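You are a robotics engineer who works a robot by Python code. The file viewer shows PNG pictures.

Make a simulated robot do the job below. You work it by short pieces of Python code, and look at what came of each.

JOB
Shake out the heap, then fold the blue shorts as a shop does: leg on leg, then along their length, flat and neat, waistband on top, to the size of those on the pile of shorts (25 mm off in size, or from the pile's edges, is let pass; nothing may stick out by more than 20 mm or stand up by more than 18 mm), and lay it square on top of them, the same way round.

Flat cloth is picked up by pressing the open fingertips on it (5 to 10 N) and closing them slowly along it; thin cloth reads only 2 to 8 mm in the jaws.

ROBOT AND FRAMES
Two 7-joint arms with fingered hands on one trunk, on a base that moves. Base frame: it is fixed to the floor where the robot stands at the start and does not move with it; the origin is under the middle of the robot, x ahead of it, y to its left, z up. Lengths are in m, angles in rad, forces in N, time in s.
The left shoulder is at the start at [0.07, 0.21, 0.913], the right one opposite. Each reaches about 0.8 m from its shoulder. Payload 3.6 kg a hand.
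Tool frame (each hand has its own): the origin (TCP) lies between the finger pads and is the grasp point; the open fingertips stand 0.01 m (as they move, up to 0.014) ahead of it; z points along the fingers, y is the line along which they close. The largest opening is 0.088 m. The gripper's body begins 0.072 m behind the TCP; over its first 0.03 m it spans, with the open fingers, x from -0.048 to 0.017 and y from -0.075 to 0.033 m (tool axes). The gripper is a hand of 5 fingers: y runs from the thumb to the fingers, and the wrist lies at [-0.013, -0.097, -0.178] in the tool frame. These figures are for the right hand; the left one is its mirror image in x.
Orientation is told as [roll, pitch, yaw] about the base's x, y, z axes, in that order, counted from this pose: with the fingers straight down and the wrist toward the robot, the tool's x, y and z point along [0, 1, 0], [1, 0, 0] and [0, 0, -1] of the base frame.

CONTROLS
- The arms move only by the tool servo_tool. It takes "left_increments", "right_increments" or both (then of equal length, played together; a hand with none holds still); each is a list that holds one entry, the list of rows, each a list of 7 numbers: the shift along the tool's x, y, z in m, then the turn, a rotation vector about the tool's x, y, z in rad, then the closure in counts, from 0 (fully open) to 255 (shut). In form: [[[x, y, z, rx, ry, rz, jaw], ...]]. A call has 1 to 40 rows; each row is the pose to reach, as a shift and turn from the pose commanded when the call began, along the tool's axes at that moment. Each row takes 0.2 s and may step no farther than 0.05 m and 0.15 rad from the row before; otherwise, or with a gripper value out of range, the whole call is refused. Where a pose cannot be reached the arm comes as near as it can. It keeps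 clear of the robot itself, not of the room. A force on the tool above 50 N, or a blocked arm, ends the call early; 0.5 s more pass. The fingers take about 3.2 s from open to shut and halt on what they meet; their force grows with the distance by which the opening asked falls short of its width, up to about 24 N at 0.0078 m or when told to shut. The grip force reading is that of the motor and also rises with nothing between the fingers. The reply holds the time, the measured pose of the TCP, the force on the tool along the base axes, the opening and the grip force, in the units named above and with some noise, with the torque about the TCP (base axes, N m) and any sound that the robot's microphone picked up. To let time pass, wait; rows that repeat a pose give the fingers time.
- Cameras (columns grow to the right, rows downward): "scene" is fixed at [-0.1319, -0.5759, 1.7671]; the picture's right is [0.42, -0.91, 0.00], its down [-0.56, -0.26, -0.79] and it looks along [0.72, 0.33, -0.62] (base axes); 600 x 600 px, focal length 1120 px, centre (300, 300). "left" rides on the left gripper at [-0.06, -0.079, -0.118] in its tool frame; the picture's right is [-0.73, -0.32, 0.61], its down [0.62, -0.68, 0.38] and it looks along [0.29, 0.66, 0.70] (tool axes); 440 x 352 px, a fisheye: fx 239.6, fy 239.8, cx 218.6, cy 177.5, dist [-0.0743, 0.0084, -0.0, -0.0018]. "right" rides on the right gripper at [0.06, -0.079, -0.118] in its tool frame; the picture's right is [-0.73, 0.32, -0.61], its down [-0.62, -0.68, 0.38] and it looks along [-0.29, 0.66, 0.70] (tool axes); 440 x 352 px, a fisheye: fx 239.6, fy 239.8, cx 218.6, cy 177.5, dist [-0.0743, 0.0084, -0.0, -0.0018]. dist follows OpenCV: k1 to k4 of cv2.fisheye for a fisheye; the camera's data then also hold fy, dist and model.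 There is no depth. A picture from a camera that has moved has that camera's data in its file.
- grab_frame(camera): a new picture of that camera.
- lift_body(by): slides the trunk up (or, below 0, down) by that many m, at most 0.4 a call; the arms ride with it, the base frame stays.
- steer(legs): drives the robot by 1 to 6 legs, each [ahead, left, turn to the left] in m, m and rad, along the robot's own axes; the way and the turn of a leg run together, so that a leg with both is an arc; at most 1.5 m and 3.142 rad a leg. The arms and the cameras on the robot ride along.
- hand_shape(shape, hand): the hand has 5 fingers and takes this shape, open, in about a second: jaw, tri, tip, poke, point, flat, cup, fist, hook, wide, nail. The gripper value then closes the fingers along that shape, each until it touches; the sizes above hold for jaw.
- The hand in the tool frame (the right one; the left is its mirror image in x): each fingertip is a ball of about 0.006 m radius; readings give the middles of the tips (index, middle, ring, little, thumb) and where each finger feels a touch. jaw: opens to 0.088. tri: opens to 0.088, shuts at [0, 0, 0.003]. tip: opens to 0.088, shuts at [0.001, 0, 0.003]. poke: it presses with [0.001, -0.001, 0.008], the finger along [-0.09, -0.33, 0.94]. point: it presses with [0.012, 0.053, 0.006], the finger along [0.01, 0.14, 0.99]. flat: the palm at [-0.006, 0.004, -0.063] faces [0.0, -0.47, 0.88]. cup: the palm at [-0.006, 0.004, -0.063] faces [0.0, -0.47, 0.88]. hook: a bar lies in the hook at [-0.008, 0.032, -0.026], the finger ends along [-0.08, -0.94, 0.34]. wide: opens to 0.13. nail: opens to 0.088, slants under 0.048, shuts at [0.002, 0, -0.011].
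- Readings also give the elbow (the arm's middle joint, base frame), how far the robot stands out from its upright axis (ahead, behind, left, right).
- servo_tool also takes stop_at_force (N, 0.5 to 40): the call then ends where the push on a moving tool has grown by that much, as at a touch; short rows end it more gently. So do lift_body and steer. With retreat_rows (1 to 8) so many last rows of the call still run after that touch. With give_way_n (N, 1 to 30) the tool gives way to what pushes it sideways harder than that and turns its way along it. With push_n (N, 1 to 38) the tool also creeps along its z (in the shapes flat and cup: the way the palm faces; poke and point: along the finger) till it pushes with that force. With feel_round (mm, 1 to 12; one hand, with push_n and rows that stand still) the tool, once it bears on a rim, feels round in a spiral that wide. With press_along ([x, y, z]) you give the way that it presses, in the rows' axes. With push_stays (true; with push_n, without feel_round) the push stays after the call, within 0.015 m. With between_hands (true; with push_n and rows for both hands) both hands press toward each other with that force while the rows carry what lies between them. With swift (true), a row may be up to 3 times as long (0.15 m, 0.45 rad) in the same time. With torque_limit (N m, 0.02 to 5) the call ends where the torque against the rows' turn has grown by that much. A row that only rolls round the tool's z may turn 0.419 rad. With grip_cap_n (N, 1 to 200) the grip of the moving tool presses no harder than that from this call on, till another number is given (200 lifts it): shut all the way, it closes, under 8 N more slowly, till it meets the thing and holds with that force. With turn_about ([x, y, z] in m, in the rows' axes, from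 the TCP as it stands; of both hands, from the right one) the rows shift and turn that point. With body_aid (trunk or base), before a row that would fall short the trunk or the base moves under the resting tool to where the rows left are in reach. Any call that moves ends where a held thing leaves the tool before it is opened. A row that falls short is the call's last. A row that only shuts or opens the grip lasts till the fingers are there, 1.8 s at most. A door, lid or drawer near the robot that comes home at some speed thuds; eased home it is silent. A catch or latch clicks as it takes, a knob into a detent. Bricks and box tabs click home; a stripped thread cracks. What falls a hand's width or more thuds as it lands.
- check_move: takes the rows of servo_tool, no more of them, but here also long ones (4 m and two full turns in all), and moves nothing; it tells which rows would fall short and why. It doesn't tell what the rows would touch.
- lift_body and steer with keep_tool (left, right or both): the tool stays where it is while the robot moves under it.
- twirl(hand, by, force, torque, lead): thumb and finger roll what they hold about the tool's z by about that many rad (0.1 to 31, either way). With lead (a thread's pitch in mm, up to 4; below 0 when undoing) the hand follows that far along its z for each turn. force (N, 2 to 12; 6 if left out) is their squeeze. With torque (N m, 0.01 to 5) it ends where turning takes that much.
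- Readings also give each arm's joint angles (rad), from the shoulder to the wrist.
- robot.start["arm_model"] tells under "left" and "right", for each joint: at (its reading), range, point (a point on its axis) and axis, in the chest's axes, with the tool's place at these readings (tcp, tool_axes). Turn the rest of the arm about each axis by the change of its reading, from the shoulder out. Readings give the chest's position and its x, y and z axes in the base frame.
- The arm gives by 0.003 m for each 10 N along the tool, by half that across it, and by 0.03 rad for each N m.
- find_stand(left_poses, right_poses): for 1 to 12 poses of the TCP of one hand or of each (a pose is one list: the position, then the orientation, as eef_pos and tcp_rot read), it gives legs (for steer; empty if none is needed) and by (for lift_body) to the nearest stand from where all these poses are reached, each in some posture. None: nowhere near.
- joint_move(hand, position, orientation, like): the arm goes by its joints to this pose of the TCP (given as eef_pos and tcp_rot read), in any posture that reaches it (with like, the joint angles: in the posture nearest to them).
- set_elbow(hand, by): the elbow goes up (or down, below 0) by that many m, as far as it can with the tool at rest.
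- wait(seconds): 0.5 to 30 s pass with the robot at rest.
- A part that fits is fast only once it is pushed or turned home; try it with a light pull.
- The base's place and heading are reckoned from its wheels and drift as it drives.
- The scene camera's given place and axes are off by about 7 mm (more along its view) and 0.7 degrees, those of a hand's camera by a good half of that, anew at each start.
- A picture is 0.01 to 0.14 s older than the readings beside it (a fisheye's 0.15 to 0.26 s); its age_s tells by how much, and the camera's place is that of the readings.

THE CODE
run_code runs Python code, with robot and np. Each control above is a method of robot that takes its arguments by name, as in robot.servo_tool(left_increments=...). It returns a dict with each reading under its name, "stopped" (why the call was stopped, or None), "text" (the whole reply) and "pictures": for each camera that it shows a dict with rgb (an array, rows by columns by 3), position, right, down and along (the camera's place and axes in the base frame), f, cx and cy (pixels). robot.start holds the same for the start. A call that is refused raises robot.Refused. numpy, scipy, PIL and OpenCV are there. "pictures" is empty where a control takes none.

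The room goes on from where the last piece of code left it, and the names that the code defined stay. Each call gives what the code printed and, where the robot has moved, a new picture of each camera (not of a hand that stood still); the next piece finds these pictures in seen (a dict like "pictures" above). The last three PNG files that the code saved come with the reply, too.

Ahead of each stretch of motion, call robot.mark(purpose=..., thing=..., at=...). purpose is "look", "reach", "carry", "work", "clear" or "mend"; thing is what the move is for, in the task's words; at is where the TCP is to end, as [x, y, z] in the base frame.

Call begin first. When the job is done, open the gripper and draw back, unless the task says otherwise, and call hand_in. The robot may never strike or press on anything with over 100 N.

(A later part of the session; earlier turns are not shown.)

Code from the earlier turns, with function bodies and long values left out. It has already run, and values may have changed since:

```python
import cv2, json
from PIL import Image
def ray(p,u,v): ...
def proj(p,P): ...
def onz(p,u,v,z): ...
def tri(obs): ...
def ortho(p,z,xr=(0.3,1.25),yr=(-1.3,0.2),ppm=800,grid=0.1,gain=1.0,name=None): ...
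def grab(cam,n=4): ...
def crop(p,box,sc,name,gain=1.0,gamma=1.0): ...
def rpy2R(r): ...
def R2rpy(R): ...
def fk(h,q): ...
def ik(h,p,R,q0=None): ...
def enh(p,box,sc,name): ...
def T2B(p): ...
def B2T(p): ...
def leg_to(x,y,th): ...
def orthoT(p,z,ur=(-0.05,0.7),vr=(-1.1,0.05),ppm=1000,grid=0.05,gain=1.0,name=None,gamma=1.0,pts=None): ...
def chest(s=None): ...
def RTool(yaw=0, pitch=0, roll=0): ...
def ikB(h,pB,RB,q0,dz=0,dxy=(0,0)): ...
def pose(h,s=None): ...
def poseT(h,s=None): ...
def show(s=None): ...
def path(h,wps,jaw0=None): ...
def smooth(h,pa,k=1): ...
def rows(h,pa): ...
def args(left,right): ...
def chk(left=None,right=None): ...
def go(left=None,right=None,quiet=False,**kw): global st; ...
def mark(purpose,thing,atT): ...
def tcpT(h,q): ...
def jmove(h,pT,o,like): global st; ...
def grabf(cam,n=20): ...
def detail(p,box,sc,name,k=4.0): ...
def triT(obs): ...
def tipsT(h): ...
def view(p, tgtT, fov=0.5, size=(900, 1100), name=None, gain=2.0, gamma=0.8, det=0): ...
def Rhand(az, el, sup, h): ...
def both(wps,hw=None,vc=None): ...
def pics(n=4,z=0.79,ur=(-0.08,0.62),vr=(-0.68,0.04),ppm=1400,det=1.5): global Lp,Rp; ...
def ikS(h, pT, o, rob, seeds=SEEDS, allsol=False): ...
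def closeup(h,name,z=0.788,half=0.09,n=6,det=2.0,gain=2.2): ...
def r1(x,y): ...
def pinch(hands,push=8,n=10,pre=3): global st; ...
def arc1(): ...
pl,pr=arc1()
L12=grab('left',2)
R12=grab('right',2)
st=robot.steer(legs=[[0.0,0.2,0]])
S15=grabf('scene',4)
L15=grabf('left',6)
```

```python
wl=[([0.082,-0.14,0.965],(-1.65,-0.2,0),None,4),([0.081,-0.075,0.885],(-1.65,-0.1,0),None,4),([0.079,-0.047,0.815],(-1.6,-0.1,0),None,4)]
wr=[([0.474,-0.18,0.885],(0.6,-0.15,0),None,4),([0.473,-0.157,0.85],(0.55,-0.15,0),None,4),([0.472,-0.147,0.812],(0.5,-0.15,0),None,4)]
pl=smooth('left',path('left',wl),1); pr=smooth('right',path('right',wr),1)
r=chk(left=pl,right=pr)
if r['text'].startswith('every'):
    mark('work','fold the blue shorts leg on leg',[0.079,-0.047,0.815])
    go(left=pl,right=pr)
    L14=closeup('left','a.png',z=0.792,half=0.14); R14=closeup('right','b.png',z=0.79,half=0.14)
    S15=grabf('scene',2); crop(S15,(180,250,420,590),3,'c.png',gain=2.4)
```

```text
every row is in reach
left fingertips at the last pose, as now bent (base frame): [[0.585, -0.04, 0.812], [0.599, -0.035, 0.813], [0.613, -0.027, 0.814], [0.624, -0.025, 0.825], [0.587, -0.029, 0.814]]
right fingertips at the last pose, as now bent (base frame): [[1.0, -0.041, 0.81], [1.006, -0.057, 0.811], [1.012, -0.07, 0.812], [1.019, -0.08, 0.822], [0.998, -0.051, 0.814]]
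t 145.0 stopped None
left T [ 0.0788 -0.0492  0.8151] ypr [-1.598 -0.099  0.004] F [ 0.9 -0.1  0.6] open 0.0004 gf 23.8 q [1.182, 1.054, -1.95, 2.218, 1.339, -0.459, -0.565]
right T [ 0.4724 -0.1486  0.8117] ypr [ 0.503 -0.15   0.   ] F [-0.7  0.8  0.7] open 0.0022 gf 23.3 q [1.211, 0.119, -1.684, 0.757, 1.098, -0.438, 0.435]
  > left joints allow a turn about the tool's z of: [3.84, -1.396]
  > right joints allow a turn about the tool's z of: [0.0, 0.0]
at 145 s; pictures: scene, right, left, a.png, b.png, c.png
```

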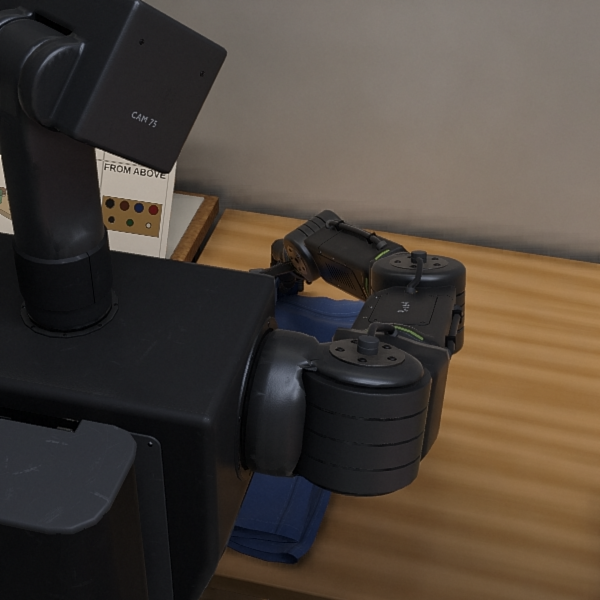

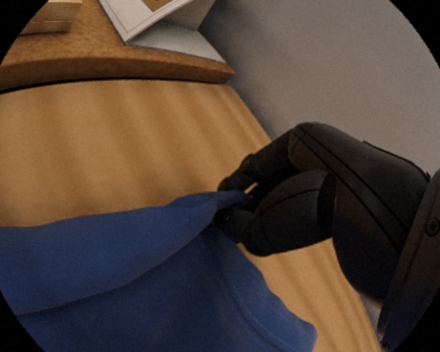

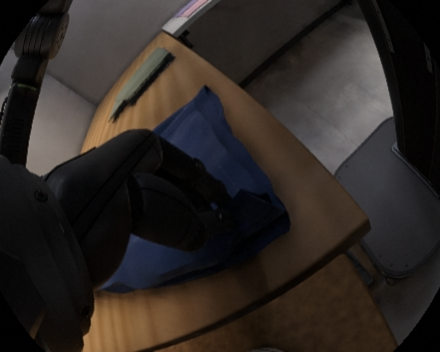

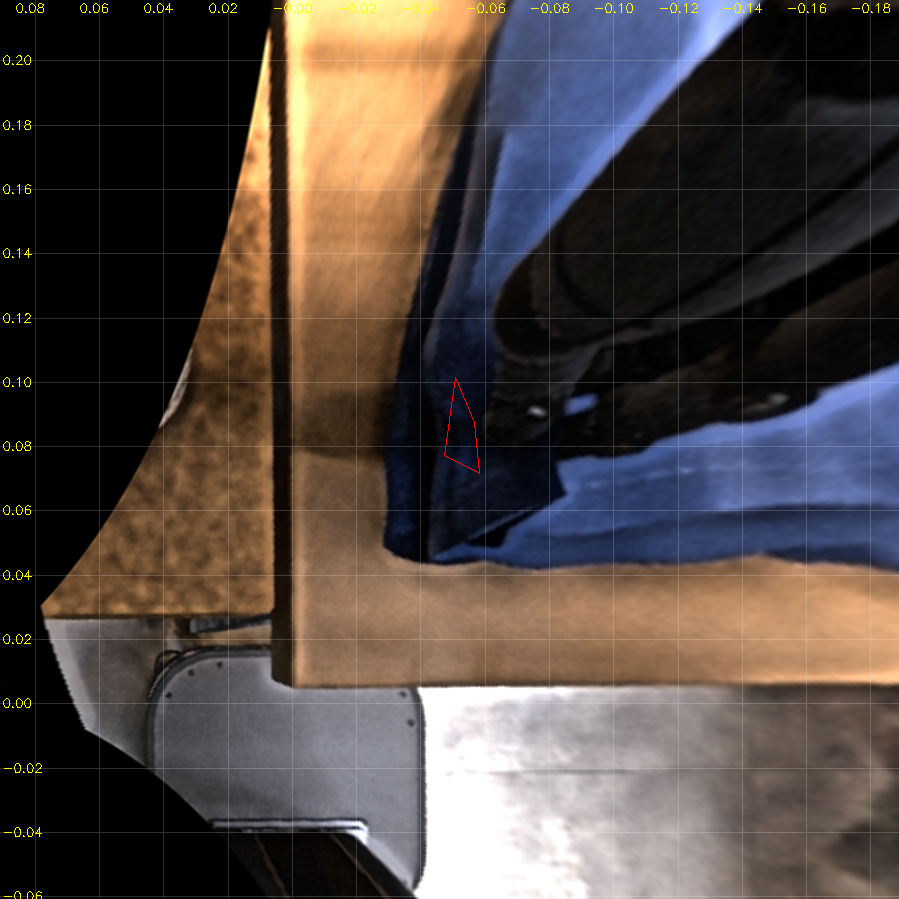

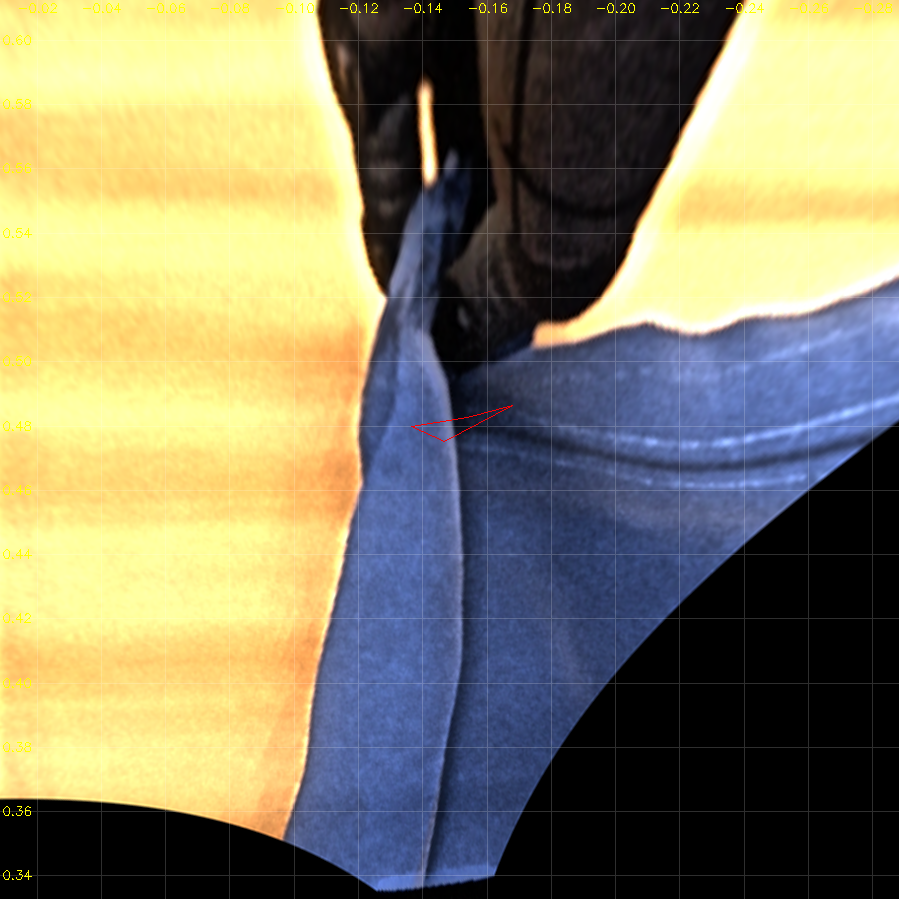

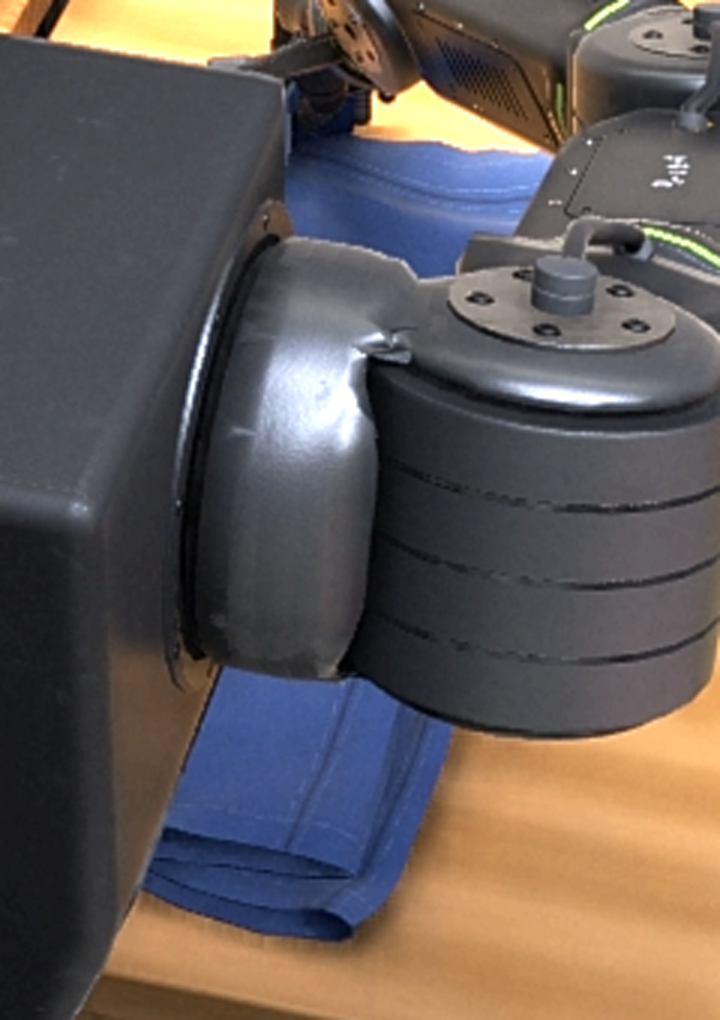

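```python
mark('clear','blue shorts',[0.12,-0.06,0.93])
pl=path('left',[([0.079,-0.045,0.81],None,None,1),(None,None,160,1)])
pr=path('right',[([0.472,-0.145,0.81],None,None,1),(None,None,150,1)])
go(left=pl,right=pr,quiet=True)
pl=smooth('left',path('left',[([0.082,-0.04,0.85],None,None,2),([0.15,-0.03,0.95],(-0.8,0.1,0),160,6)]),1)
pr=smooth('right',path('right',[([0.474,-0.14,0.855],None,None,2),([0.40,-0.24,0.92],(0.5,0.0,0),160,3),([0.22,-0.36,0.95],(0.6,0.1,0),160,5)]),1)
r=chk(left=pl,right=pr)
if r['text'].startswith('every'):
    go(left=pl,right=pr); pics(8,z=0.793,ur=(-0.02,0.58),vr=(-0.45,0.05),ppm=1700)
```

```text
every row is in reach
left fingertips at the last pose, as now bent (base frame): [[0.672, -0.015, 0.945], [0.679, -0.003, 0.945], [0.688, 0.008, 0.947], [0.697, 0.017, 0.957], [0.637, 0.015, 0.95]]
right fingertips at the last pose, as now bent (base frame): [[0.799, -0.289, 0.944], [0.809, -0.299, 0.944], [0.819, -0.309, 0.947], [0.831, -0.316, 0.957], [0.769, -0.327, 0.95]]
t 150.2 stopped None
left T [ 0.1502 -0.0301  0.9499] ypr [-0.803  0.099 -0.003] F [0.4 0.2 0.8] open 0.0333 gf 0.2 q [1.44, 1.084, -1.663, 2.449, 1.04, -1.033, 0.672]
right T [ 0.219  -0.3603  0.9497] ypr [0.599 0.1   0.002] F [-0.2 -0.4  0.9] open 0.0344 gf 0.0 q [1.569, 1.237, -1.77, 2.239, 1.175, -0.923, 0.531]
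  > left joints allow a turn about the tool's z of: [3.316, -0.349]
  > right joints allow a turn about the tool's z of: [2.269, -2.094]
at 150 s; pictures: scene, right, left, a.png, b.png
```

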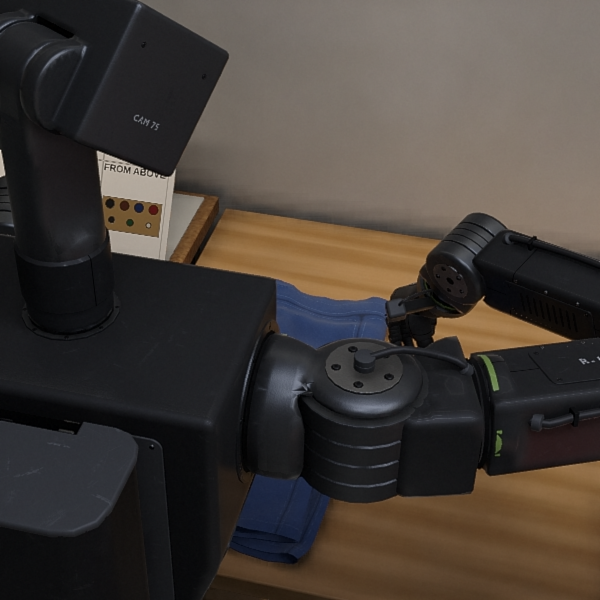

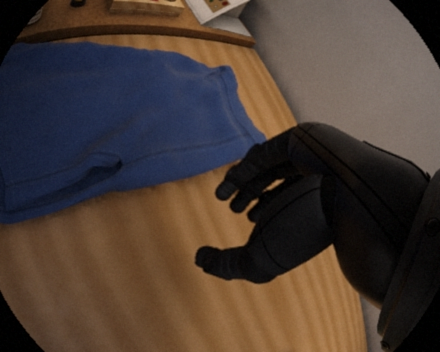

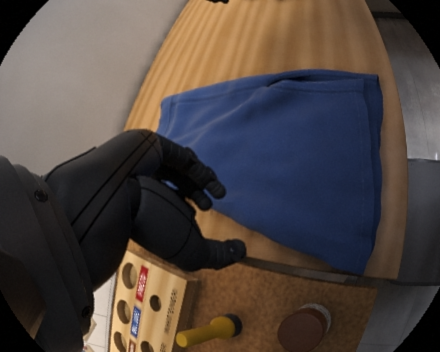

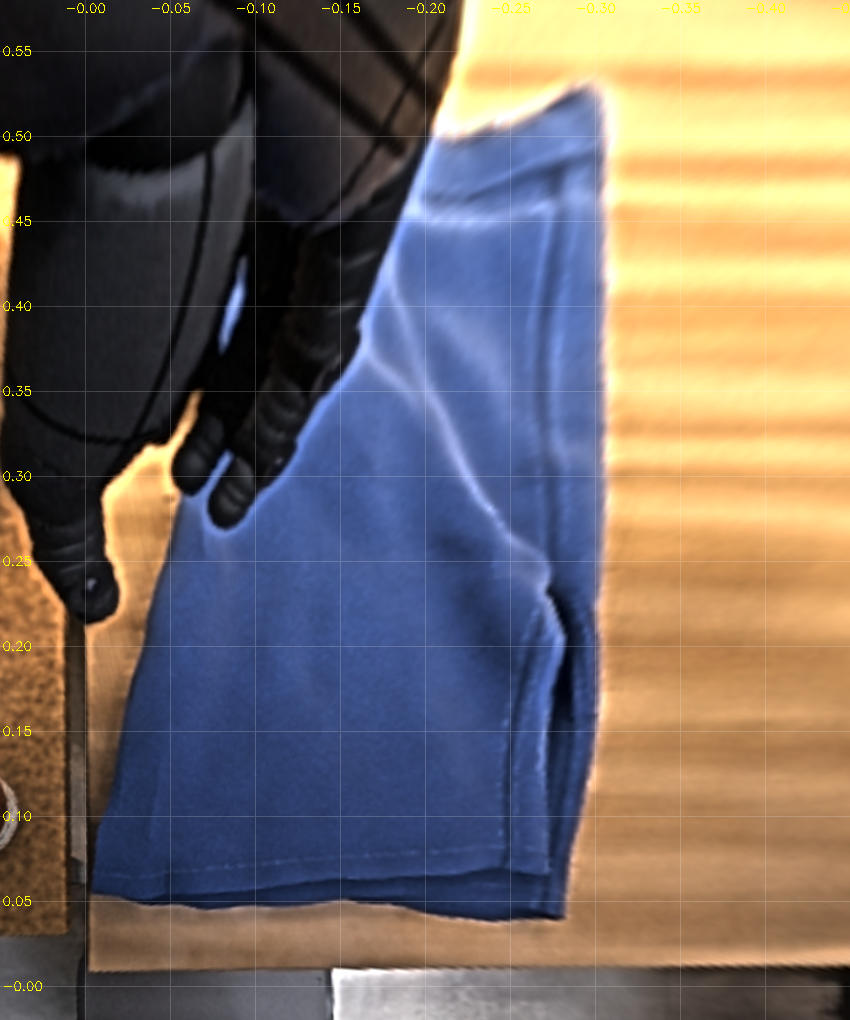

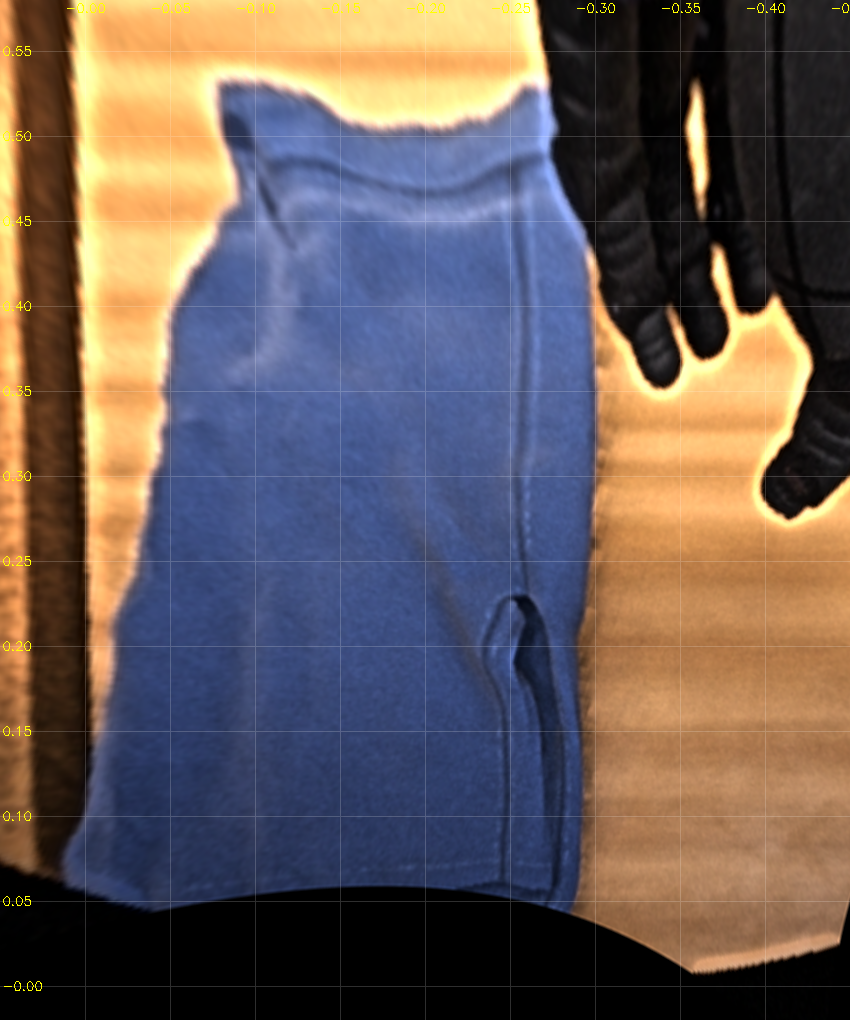

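```python
L16,R16=Lp,Rp
def oT(p,u,v,z=0.793):  # ortho coordinate -> pixel observation
    uv=proj(p,T2B([u,v,z])); return (p,float(uv[0]),float(uv[1]))
def px2(x,y): return 0.58-y/1700,0.05-x/1700
for nm,a,b in (('crotch',(549,590),(520,596)),('junction',(562,160),(517,165)),('upper inseam hem',(508,870),(505,885)),('waist fold corner',(592,85),(535,85))):
    print(nm,triT([oT(L16,*px2(*a)),oT(R16,*px2(*b))]))
VR=view(R16,[0.3,-0.22,0.79],fov=0.62,size=(1400,800),name='a.png',gain=2.2,det=2)
VL=view(L16,[0.16,-0.16,0.79],fov=0.62,size=(1200,900),name='b.png',gain=2.0,det=2)
S16=grabf('scene',4); a=S16['rgb']; 
Image.fromarray(np.vstack([cv2.resize(np.clip(a[270:350,270:400]*2.2,0,255).astype(np.uint8),None,fx=8,fy=8,interpolation=cv2.INTER_CUBIC),cv2.resize(np.clip(a[490:570,215:345]*2.6,0,255).astype(np.uint8),None,fx=8,fy=8,interpolation=cv2.INTER_CUBIC)])).save('c.png')
```

```text
crotch (array([ 0.2244, -0.2605,  0.807 ]), [0.0001, 0.0001])
junction (array([ 0.4552, -0.2616,  0.8143]), [0.0008, 0.0008])
upper inseam hem (array([ 0.0643, -0.2476,  0.7964]), [0.004, 0.004])
waist fold corner (array([ 0.489 , -0.2734,  0.8198]), [0.0018, 0.0018])
at 150 s; pictures: a.png, b.png, c.png
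```

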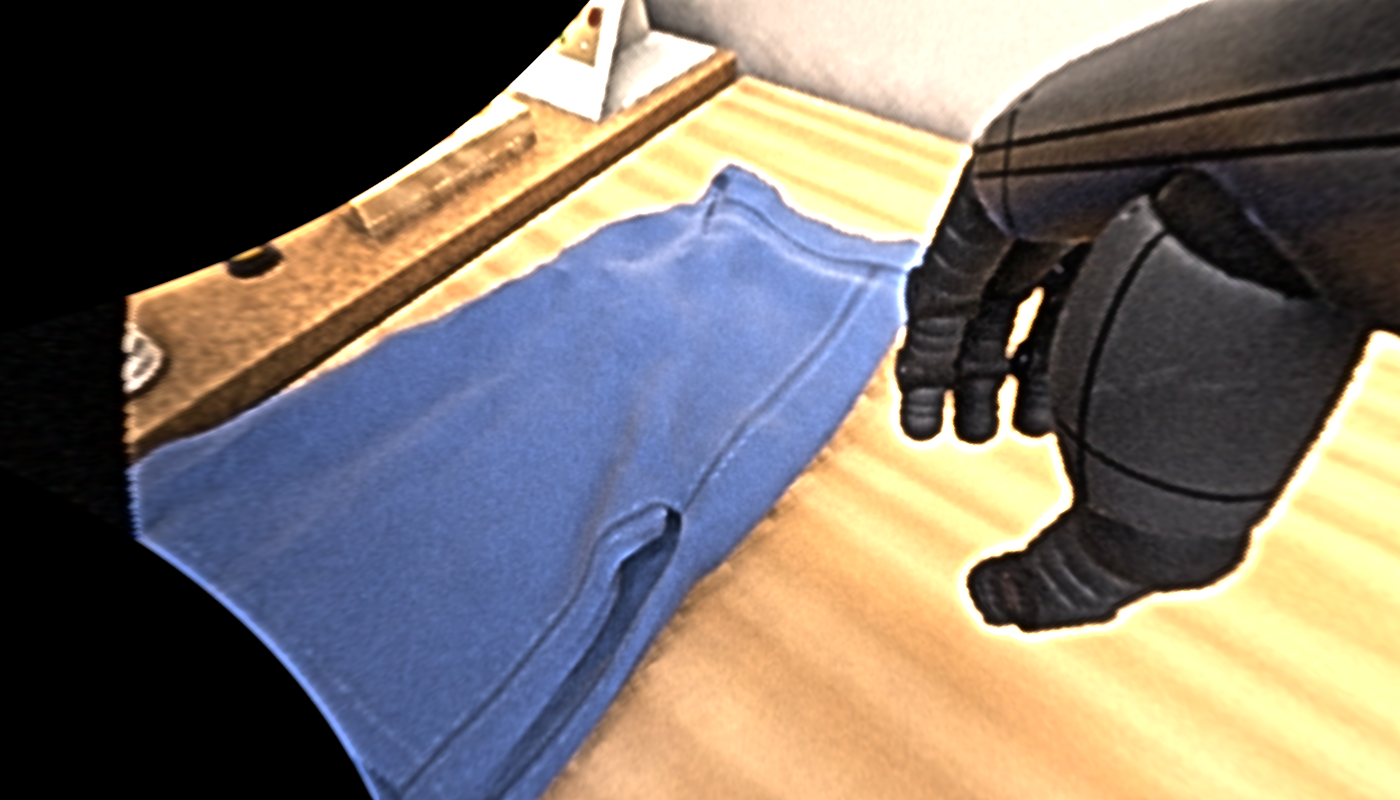

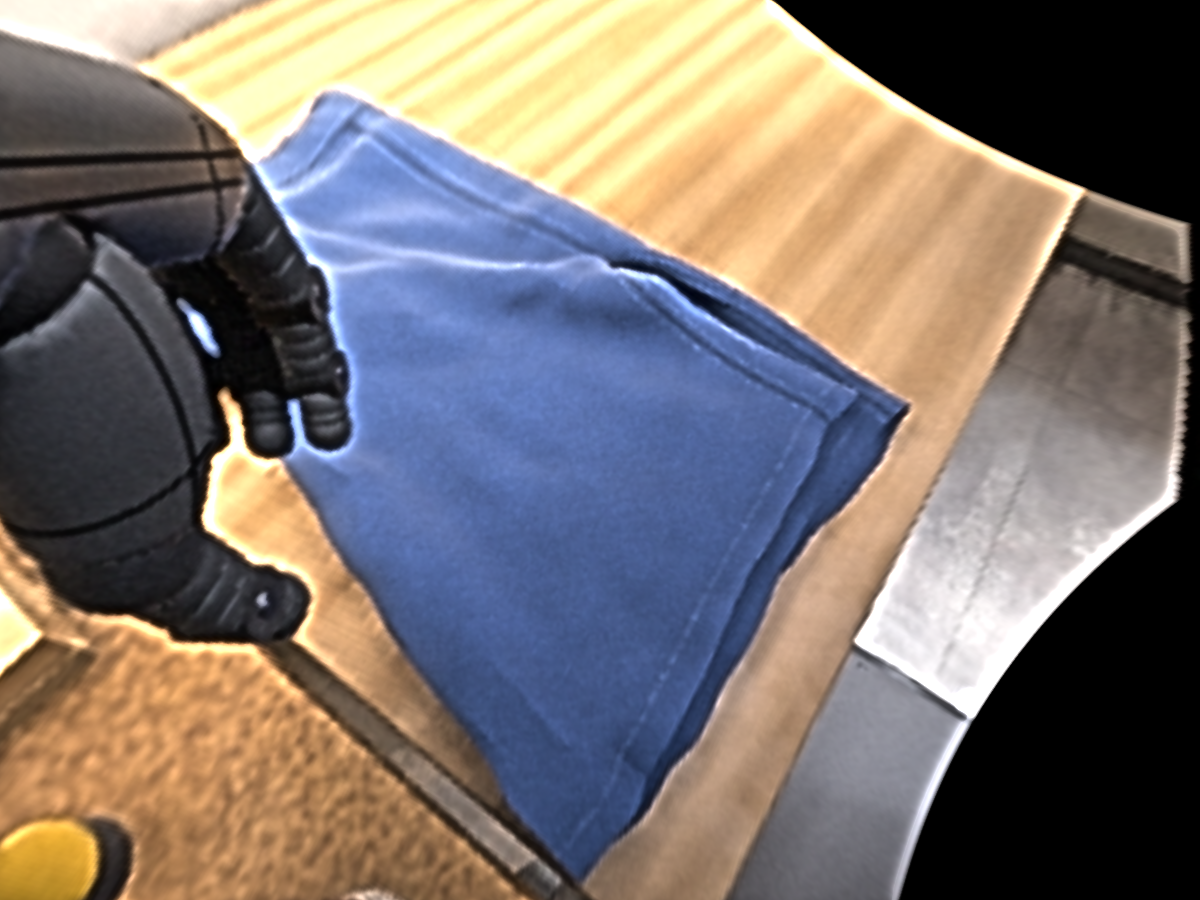

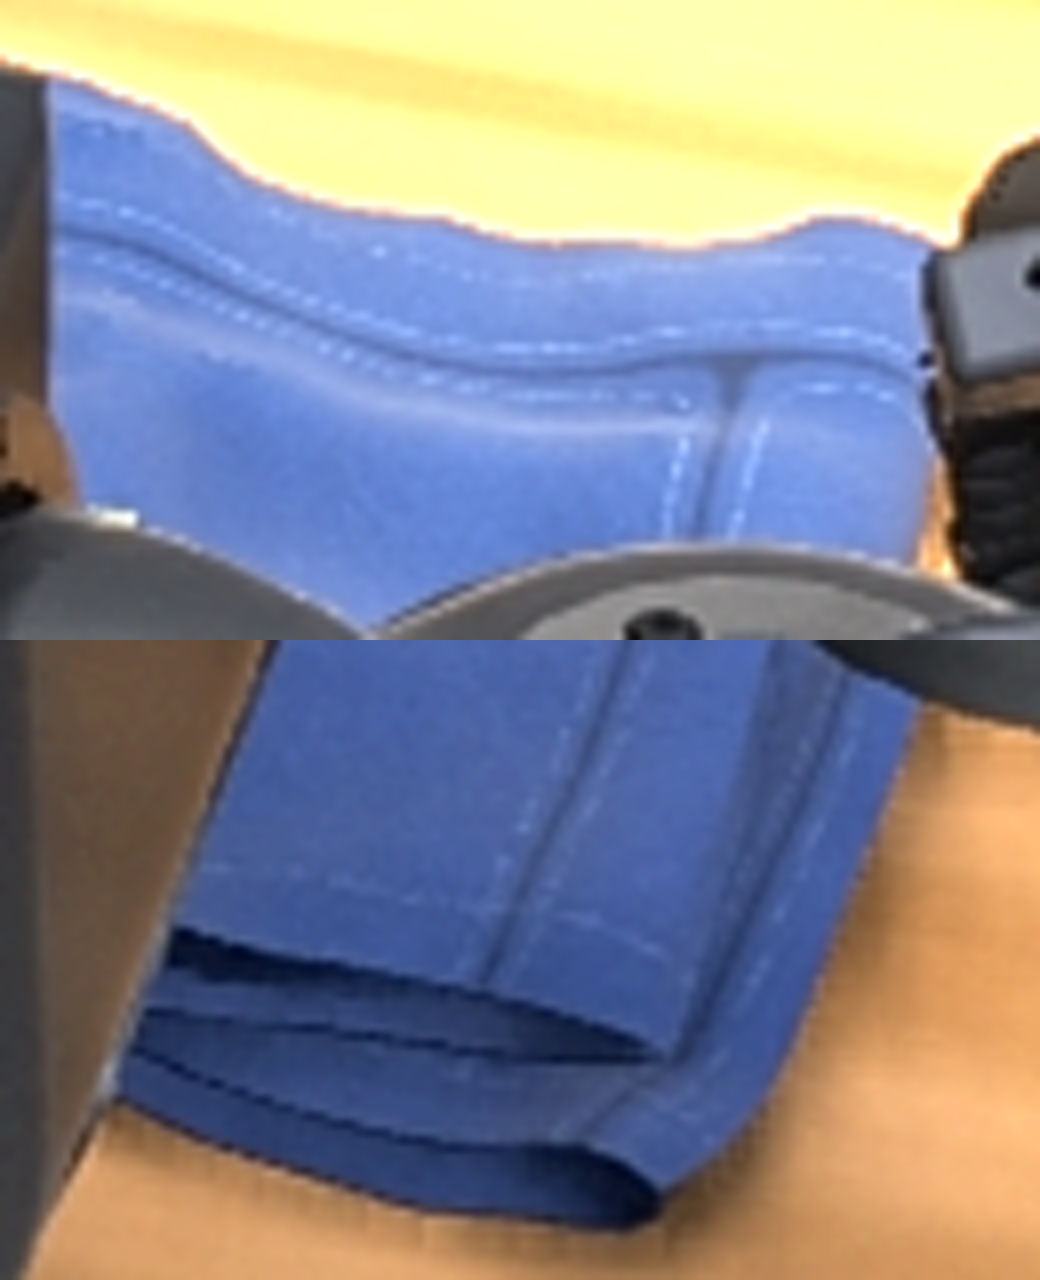

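```python
for ul,yw,pt in ((0.478,0.4,-0.05),(0.478,0.3,-0.05),(0.478,0.4,-0.1)):
    pl=smooth('left',path('left',[([0.40,-0.12,0.90],(-0.5,-0.05,0),110,7),([ul,-0.147,0.85],(-yw,pt,0),110,3),([ul,-0.147,0.79],None,110,3)]),1)
    pr=smooth('right',path('right',[([0.40,-0.30,0.90],(0.5,-0.05,0),110,7),([ul-0.005,-0.272,0.85],(yw,pt,0),110,3),([ul-0.005,-0.272,0.79],None,110,3)]),1)
    r=robot.check_move(**args(pl,pr)); print(yw,pt,[l for l in r['text'].split('\n') if 'fingertips' not in l])
```

```text
0.4 -0.05 ['every row is in reach']
0.3 -0.05 ['every row is in reach']
0.4 -0.1 ['every row is in reach']
at 150 s; pictures: scene
```

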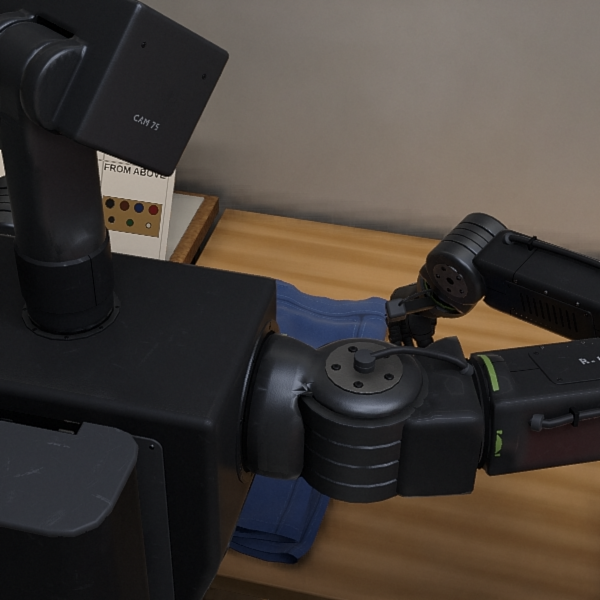

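```python
pl=smooth('left',path('left',[([0.40,-0.12,0.91],(-0.5,-0.05,0),90,7),([0.478,-0.143,0.86],(-0.4,-0.06,0),80,4)]),1)
pr=smooth('right',path('right',[([0.40,-0.31,0.91],(0.5,-0.05,0),90,7),([0.473,-0.276,0.86],(0.4,-0.06,0),80,4)]),1)
mark('reach','waistband of the blue shorts',[0.478,-0.21,0.79])
go(left=pl,right=pr)
L17=closeup('left','a.png',z=0.80,half=0.11,gain=1.8); R17=closeup('right','b.png',z=0.80,half=0.11,gain=1.9)
```

```text
t 152.9 stopped None
left T [ 0.4784 -0.143   0.8582] ypr [-0.399 -0.051  0.002] F [0.  0.2 1. ] open 0.0588 gf 0.1 q [1.274, 0.129, -1.564, 0.808, 1.079, -0.689, 0.457]
right T [ 0.4741 -0.2762  0.86  ] ypr [ 0.4   -0.061  0.003] F [-0.5 -0.1  0.4] open 0.0585 gf 0.1 q [1.339, 0.45, -1.7, 1.052, 1.225, -0.588, 0.41]
  > left joints allow a turn about the tool's z of: [0.175, -0.873]
  > right joints allow a turn about the tool's z of: [1.396, 0.0]
at 153 s; pictures: scene, right, left, a.png, b.png
```

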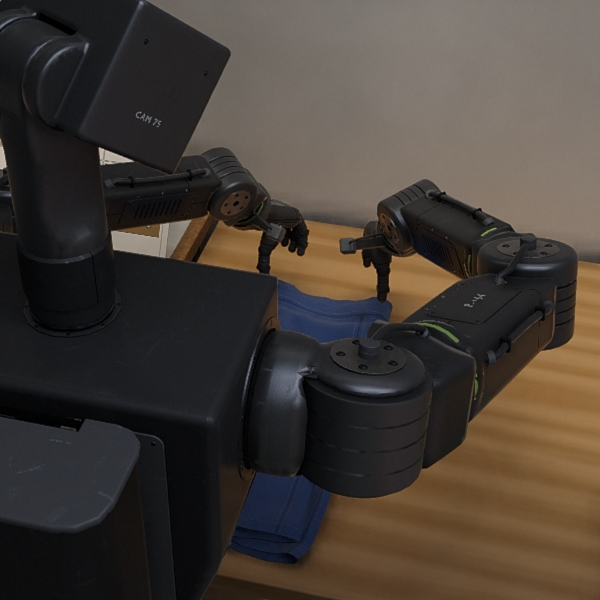

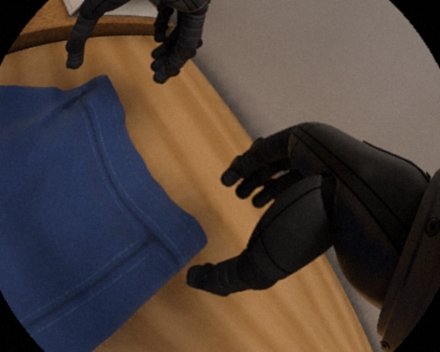

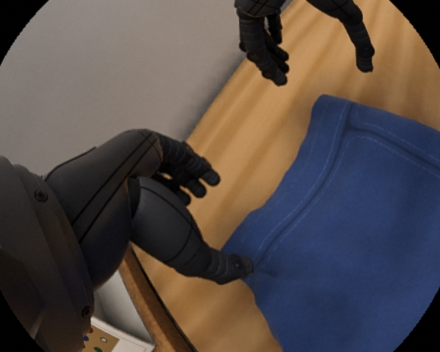

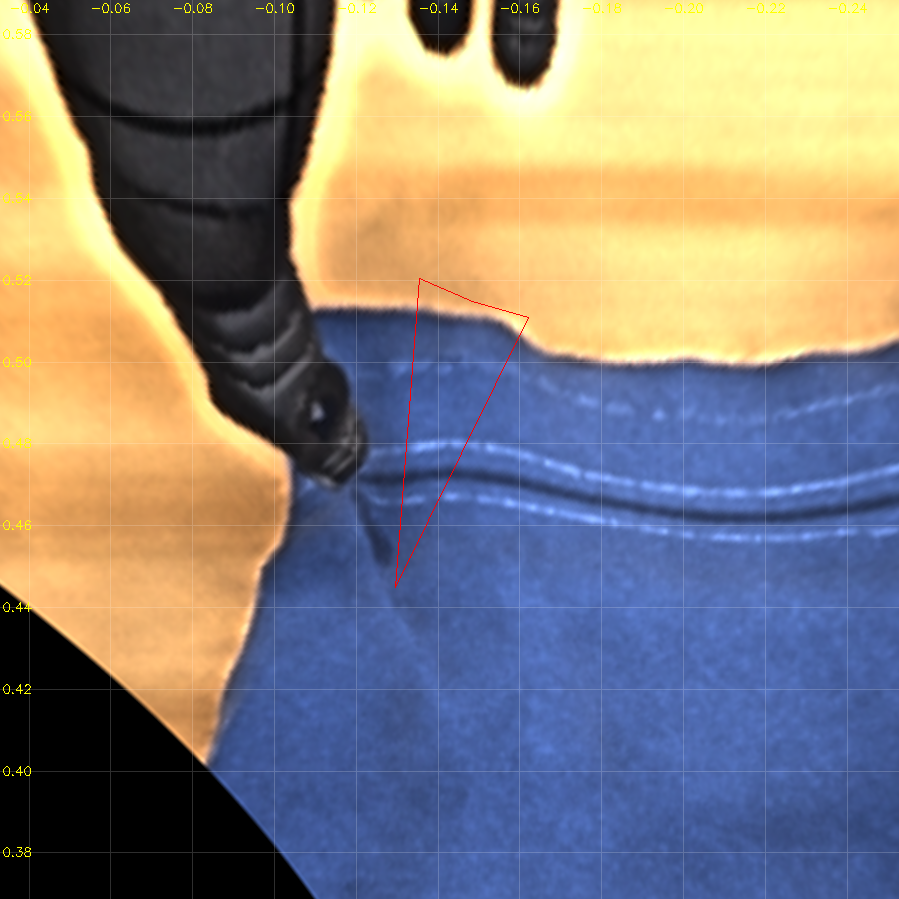

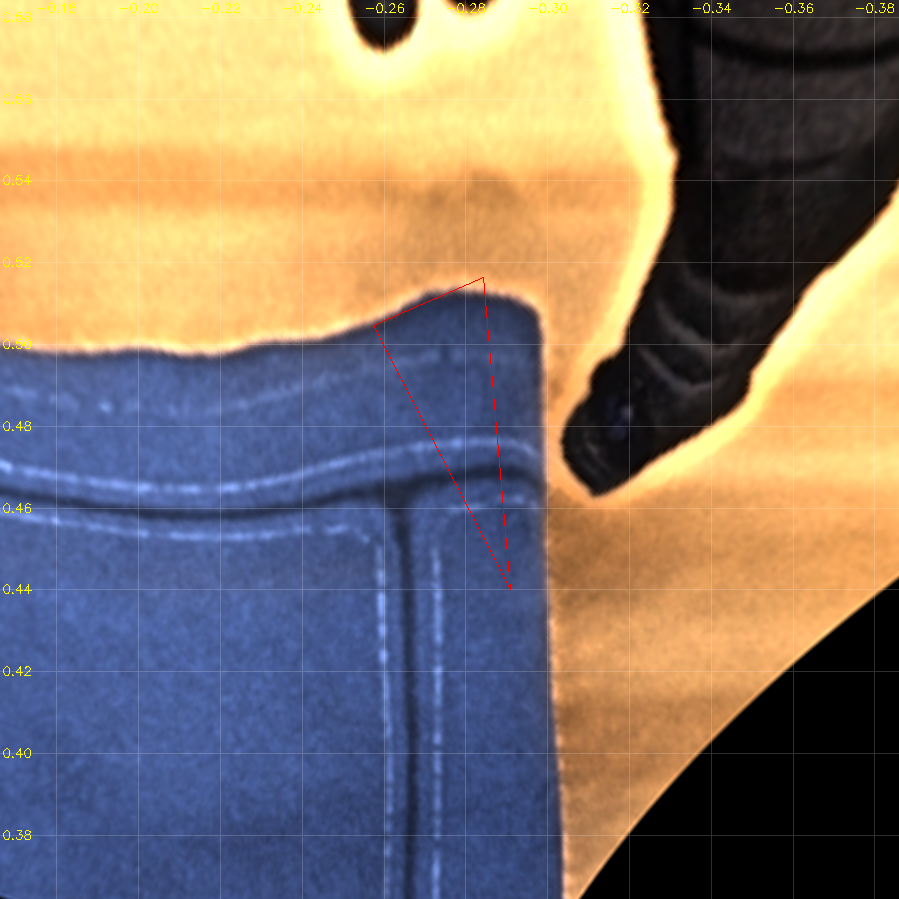

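```python
pl=path('left',[([0.483,-0.147,0.82],(-0.38,-0.07,0),80,2),([0.483,-0.147,0.796],None,80,3)])
pr=path('right',[([0.483,-0.268,0.82],(0.35,-0.07,0),80,2),([0.483,-0.268,0.796],None,80,3)])
r=chk(left=pl,right=pr)
if r['text'].startswith('every'):
    go(left=pl,right=pr)
    mark('work','pinch the waistband',[0.483,-0.21,0.791])
    pinch(['left','right'],push=8,n=12)
    print(st['left_fingertips'],st['right_fingertips'])
    L12=grab('left',3); R12=grab('right',3)
    crop(R12,(0,40,340,340),3,'a.png',gain=2.2); crop(L12,(100,40,440,340),3,'b.png',gain=2.0)
```

```text
every row is in reach
left fingertips at the last pose, as now bent (base frame): [[1.039, -0.062, 0.796], [1.042, -0.048, 0.796], [1.044, -0.034, 0.799], [1.045, -0.022, 0.809], [0.97, -0.043, 0.792]]
right fingertips at the last pose, as now bent (base frame): [[1.056, -0.146, 0.796], [1.063, -0.158, 0.796], [1.071, -0.171, 0.798], [1.078, -0.181, 0.81], [0.996, -0.188, 0.792]]
t 154.5 stopped None
left T [ 0.4846 -0.1474  0.7955] ypr [-0.382 -0.07  -0.002] F [ 0.7 -0.3  2.6] open 0.0588 gf 0.1 q [1.155, -0.079, -1.489, 0.375, 1.185, -0.517, 0.176]
right T [ 0.4835 -0.2683  0.7965] ypr [ 0.353 -0.072 -0.002] F [-0.   0.5  1.8] open 0.0585 gf 0.0 q [1.21, 0.302, -1.681, 0.784, 1.213, -0.476, 0.363]
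  > left joints allow a turn about the tool's z of: [0.0, 0.0]
  > right joints allow a turn about the tool's z of: [0.0, 0.0]
0 None [(0.0096, 24.0, np.float64(0.791)), (0.0078, 24.1, np.float64(0.7912))]
t 161.4 stopped None
left T [ 0.4845 -0.1471  0.791 ] ypr [-0.382 -0.08  -0.002] F [0.9 1.6 8.7] open 0.0096 gf 24.0 q [1.143, -0.145, -1.433, 0.236, 1.25, -0.48, 0.031]
right T [ 0.4842 -0.2673  0.7912] ypr [ 0.353 -0.077 -0.002] F [-0.7  0.   7.3] open 0.0078 gf 24.1 q [1.192, 0.278, -1.669, 0.731, 1.241, -0.461, 0.314]
  > left joints allow a turn about the tool's z of: [0.0, -0.175]
  > right joints allow a turn about the tool's z of: [0.0, 0.0]
[[-0.0055, 0.0118, 0.0024], [0.0088, 0.0126, 0.0023], [0.0227, 0.0068, 0.001], [0.0367, 0.0074, -0.0099], [-0.002, -0.0016, -0.0009]] [[0.0008, 0.012, 0.0029], [-0.0097, 0.0107, 0.0028], [-0.0223, 0.0058, 0.0013], [-0.0362, 0.007, -0.0102], [0.0, -0.0001, -0.0015]]
at 161 s; pictures: scene, right, left, a.png, b.png
```

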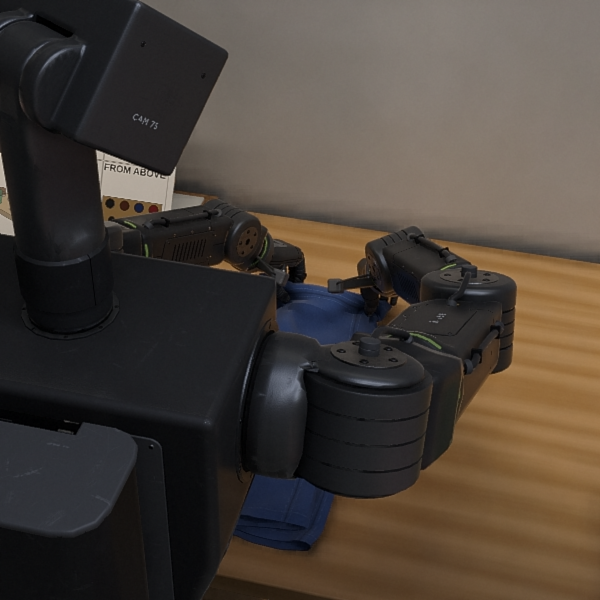

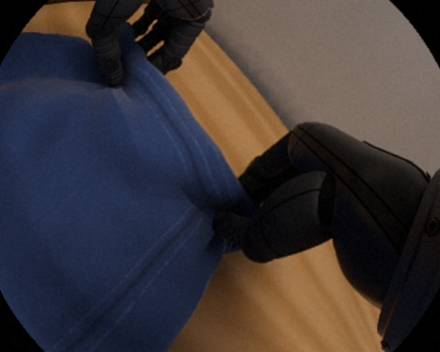

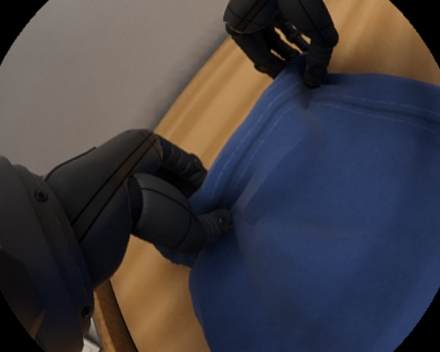

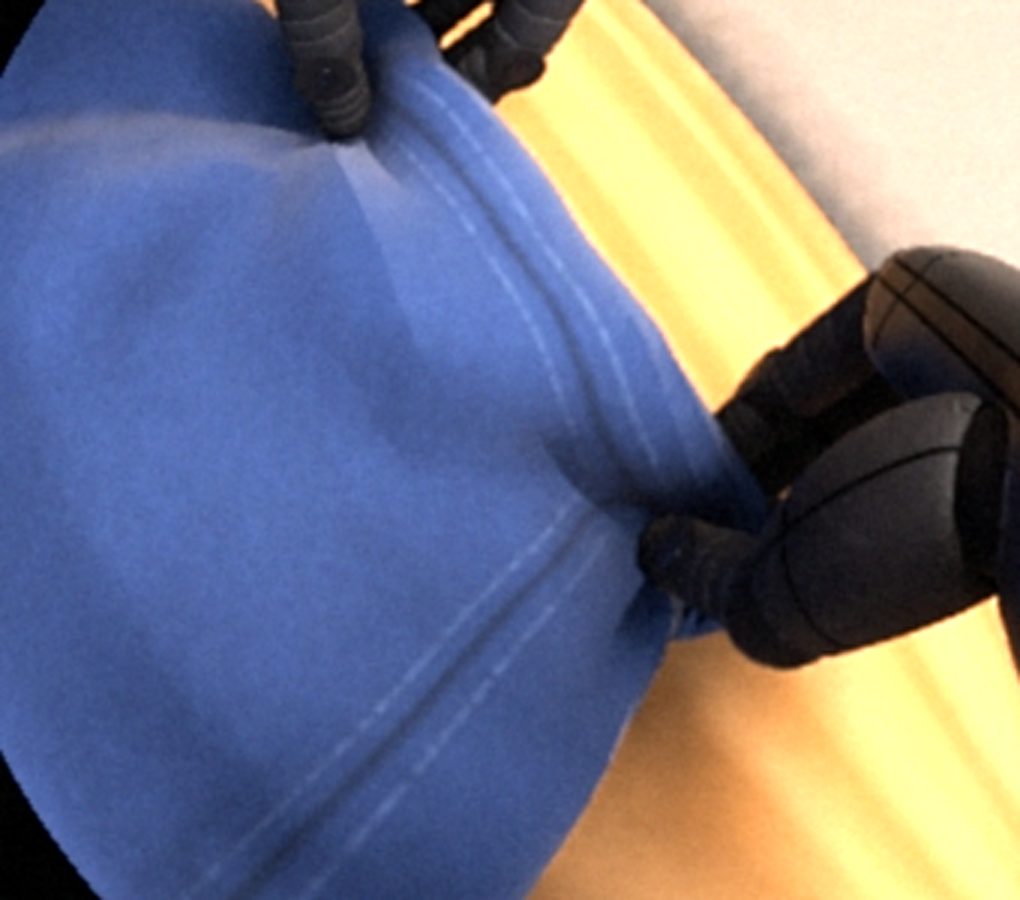

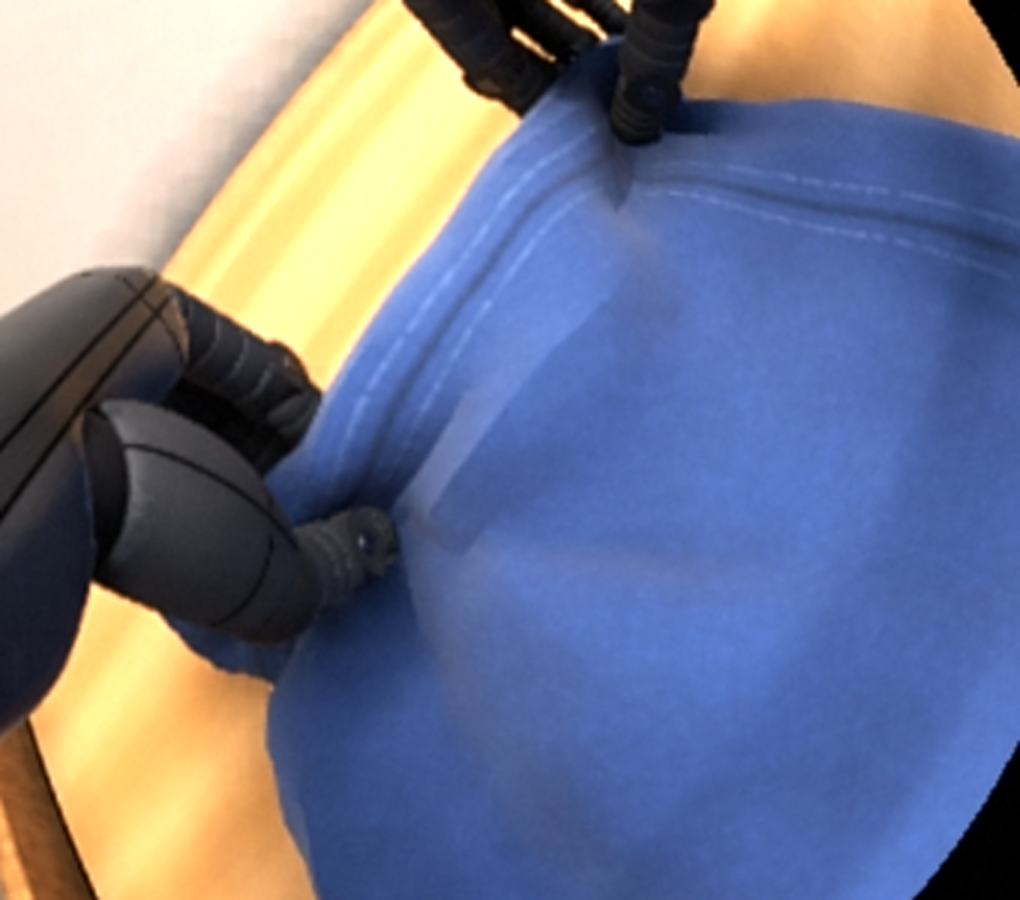

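```python
def two(wps,vl=-0.146,vr=-0.269,yl=-0.38,yr=0.35):
    return (smooth('left',path('left',[([u,vl,z],(yl,p,0),None,n) for u,z,p,n in wps]),1),
            smooth('right',path('right',[([u,vr,z],(yr,p,0),None,n) for u,z,p,n in wps]),1))
pl,pr=two([(0.478,0.82,-0.08,2),(0.445,0.89,-0.1,3),(0.36,0.965,-0.15,4)])
r=chk(left=pl,right=pr)
if r['text'].startswith('every'):
    mark('work','fold the blue shorts along their length',[0.36,-0.21,0.965])
    go(left=pl,right=pr)
    L12=grab('left',2); R12=grab('right',2); S12=grab('scene',2)
    crop(R12,(0,0,440,352),2.5,'a.png',gain=2.2); crop(L12,(0,0,440,352),2.5,'b.png',gain=2.0); crop(S12,(200,180,460,580),3,'c.png',gain=2.2)
```

```text
every row is in reach
left fingertips at the last pose, as now bent (base frame): [[0.895, -0.081, 0.962], [0.898, -0.067, 0.962], [0.895, -0.052, 0.964], [0.897, -0.039, 0.975], [0.881, -0.075, 0.964]]
right fingertips at the last pose, as now bent (base frame): [[0.917, -0.186, 0.961], [0.922, -0.196, 0.961], [0.924, -0.21, 0.962], [0.93, -0.221, 0.973], [0.907, -0.193, 0.963]]
t 164.7 stopped None
left T [ 0.3588 -0.1464  0.9636] ypr [-0.379 -0.145  0.007] F [ 0.4 -0.4 -0.5] open 0.0026 gf 23.4 q [1.473, 0.492, -1.651, 1.761, 0.75, -1.03, 1.129]
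right T [ 0.3593 -0.2686  0.9628] ypr [ 0.348 -0.14  -0.002] F [-0.2  0.6 -0.4] open 0.0011 gf 24.2 q [1.435, 0.806, -1.606, 1.883, 0.799, -0.944, 0.986]
  > left joints allow a turn about the tool's z of: [1.92, -1.92]
  > right joints allow a turn about the tool's z of: [2.094, -1.92]
at 165 s; pictures: scene, right, left, a.png, b.png, c.png
```

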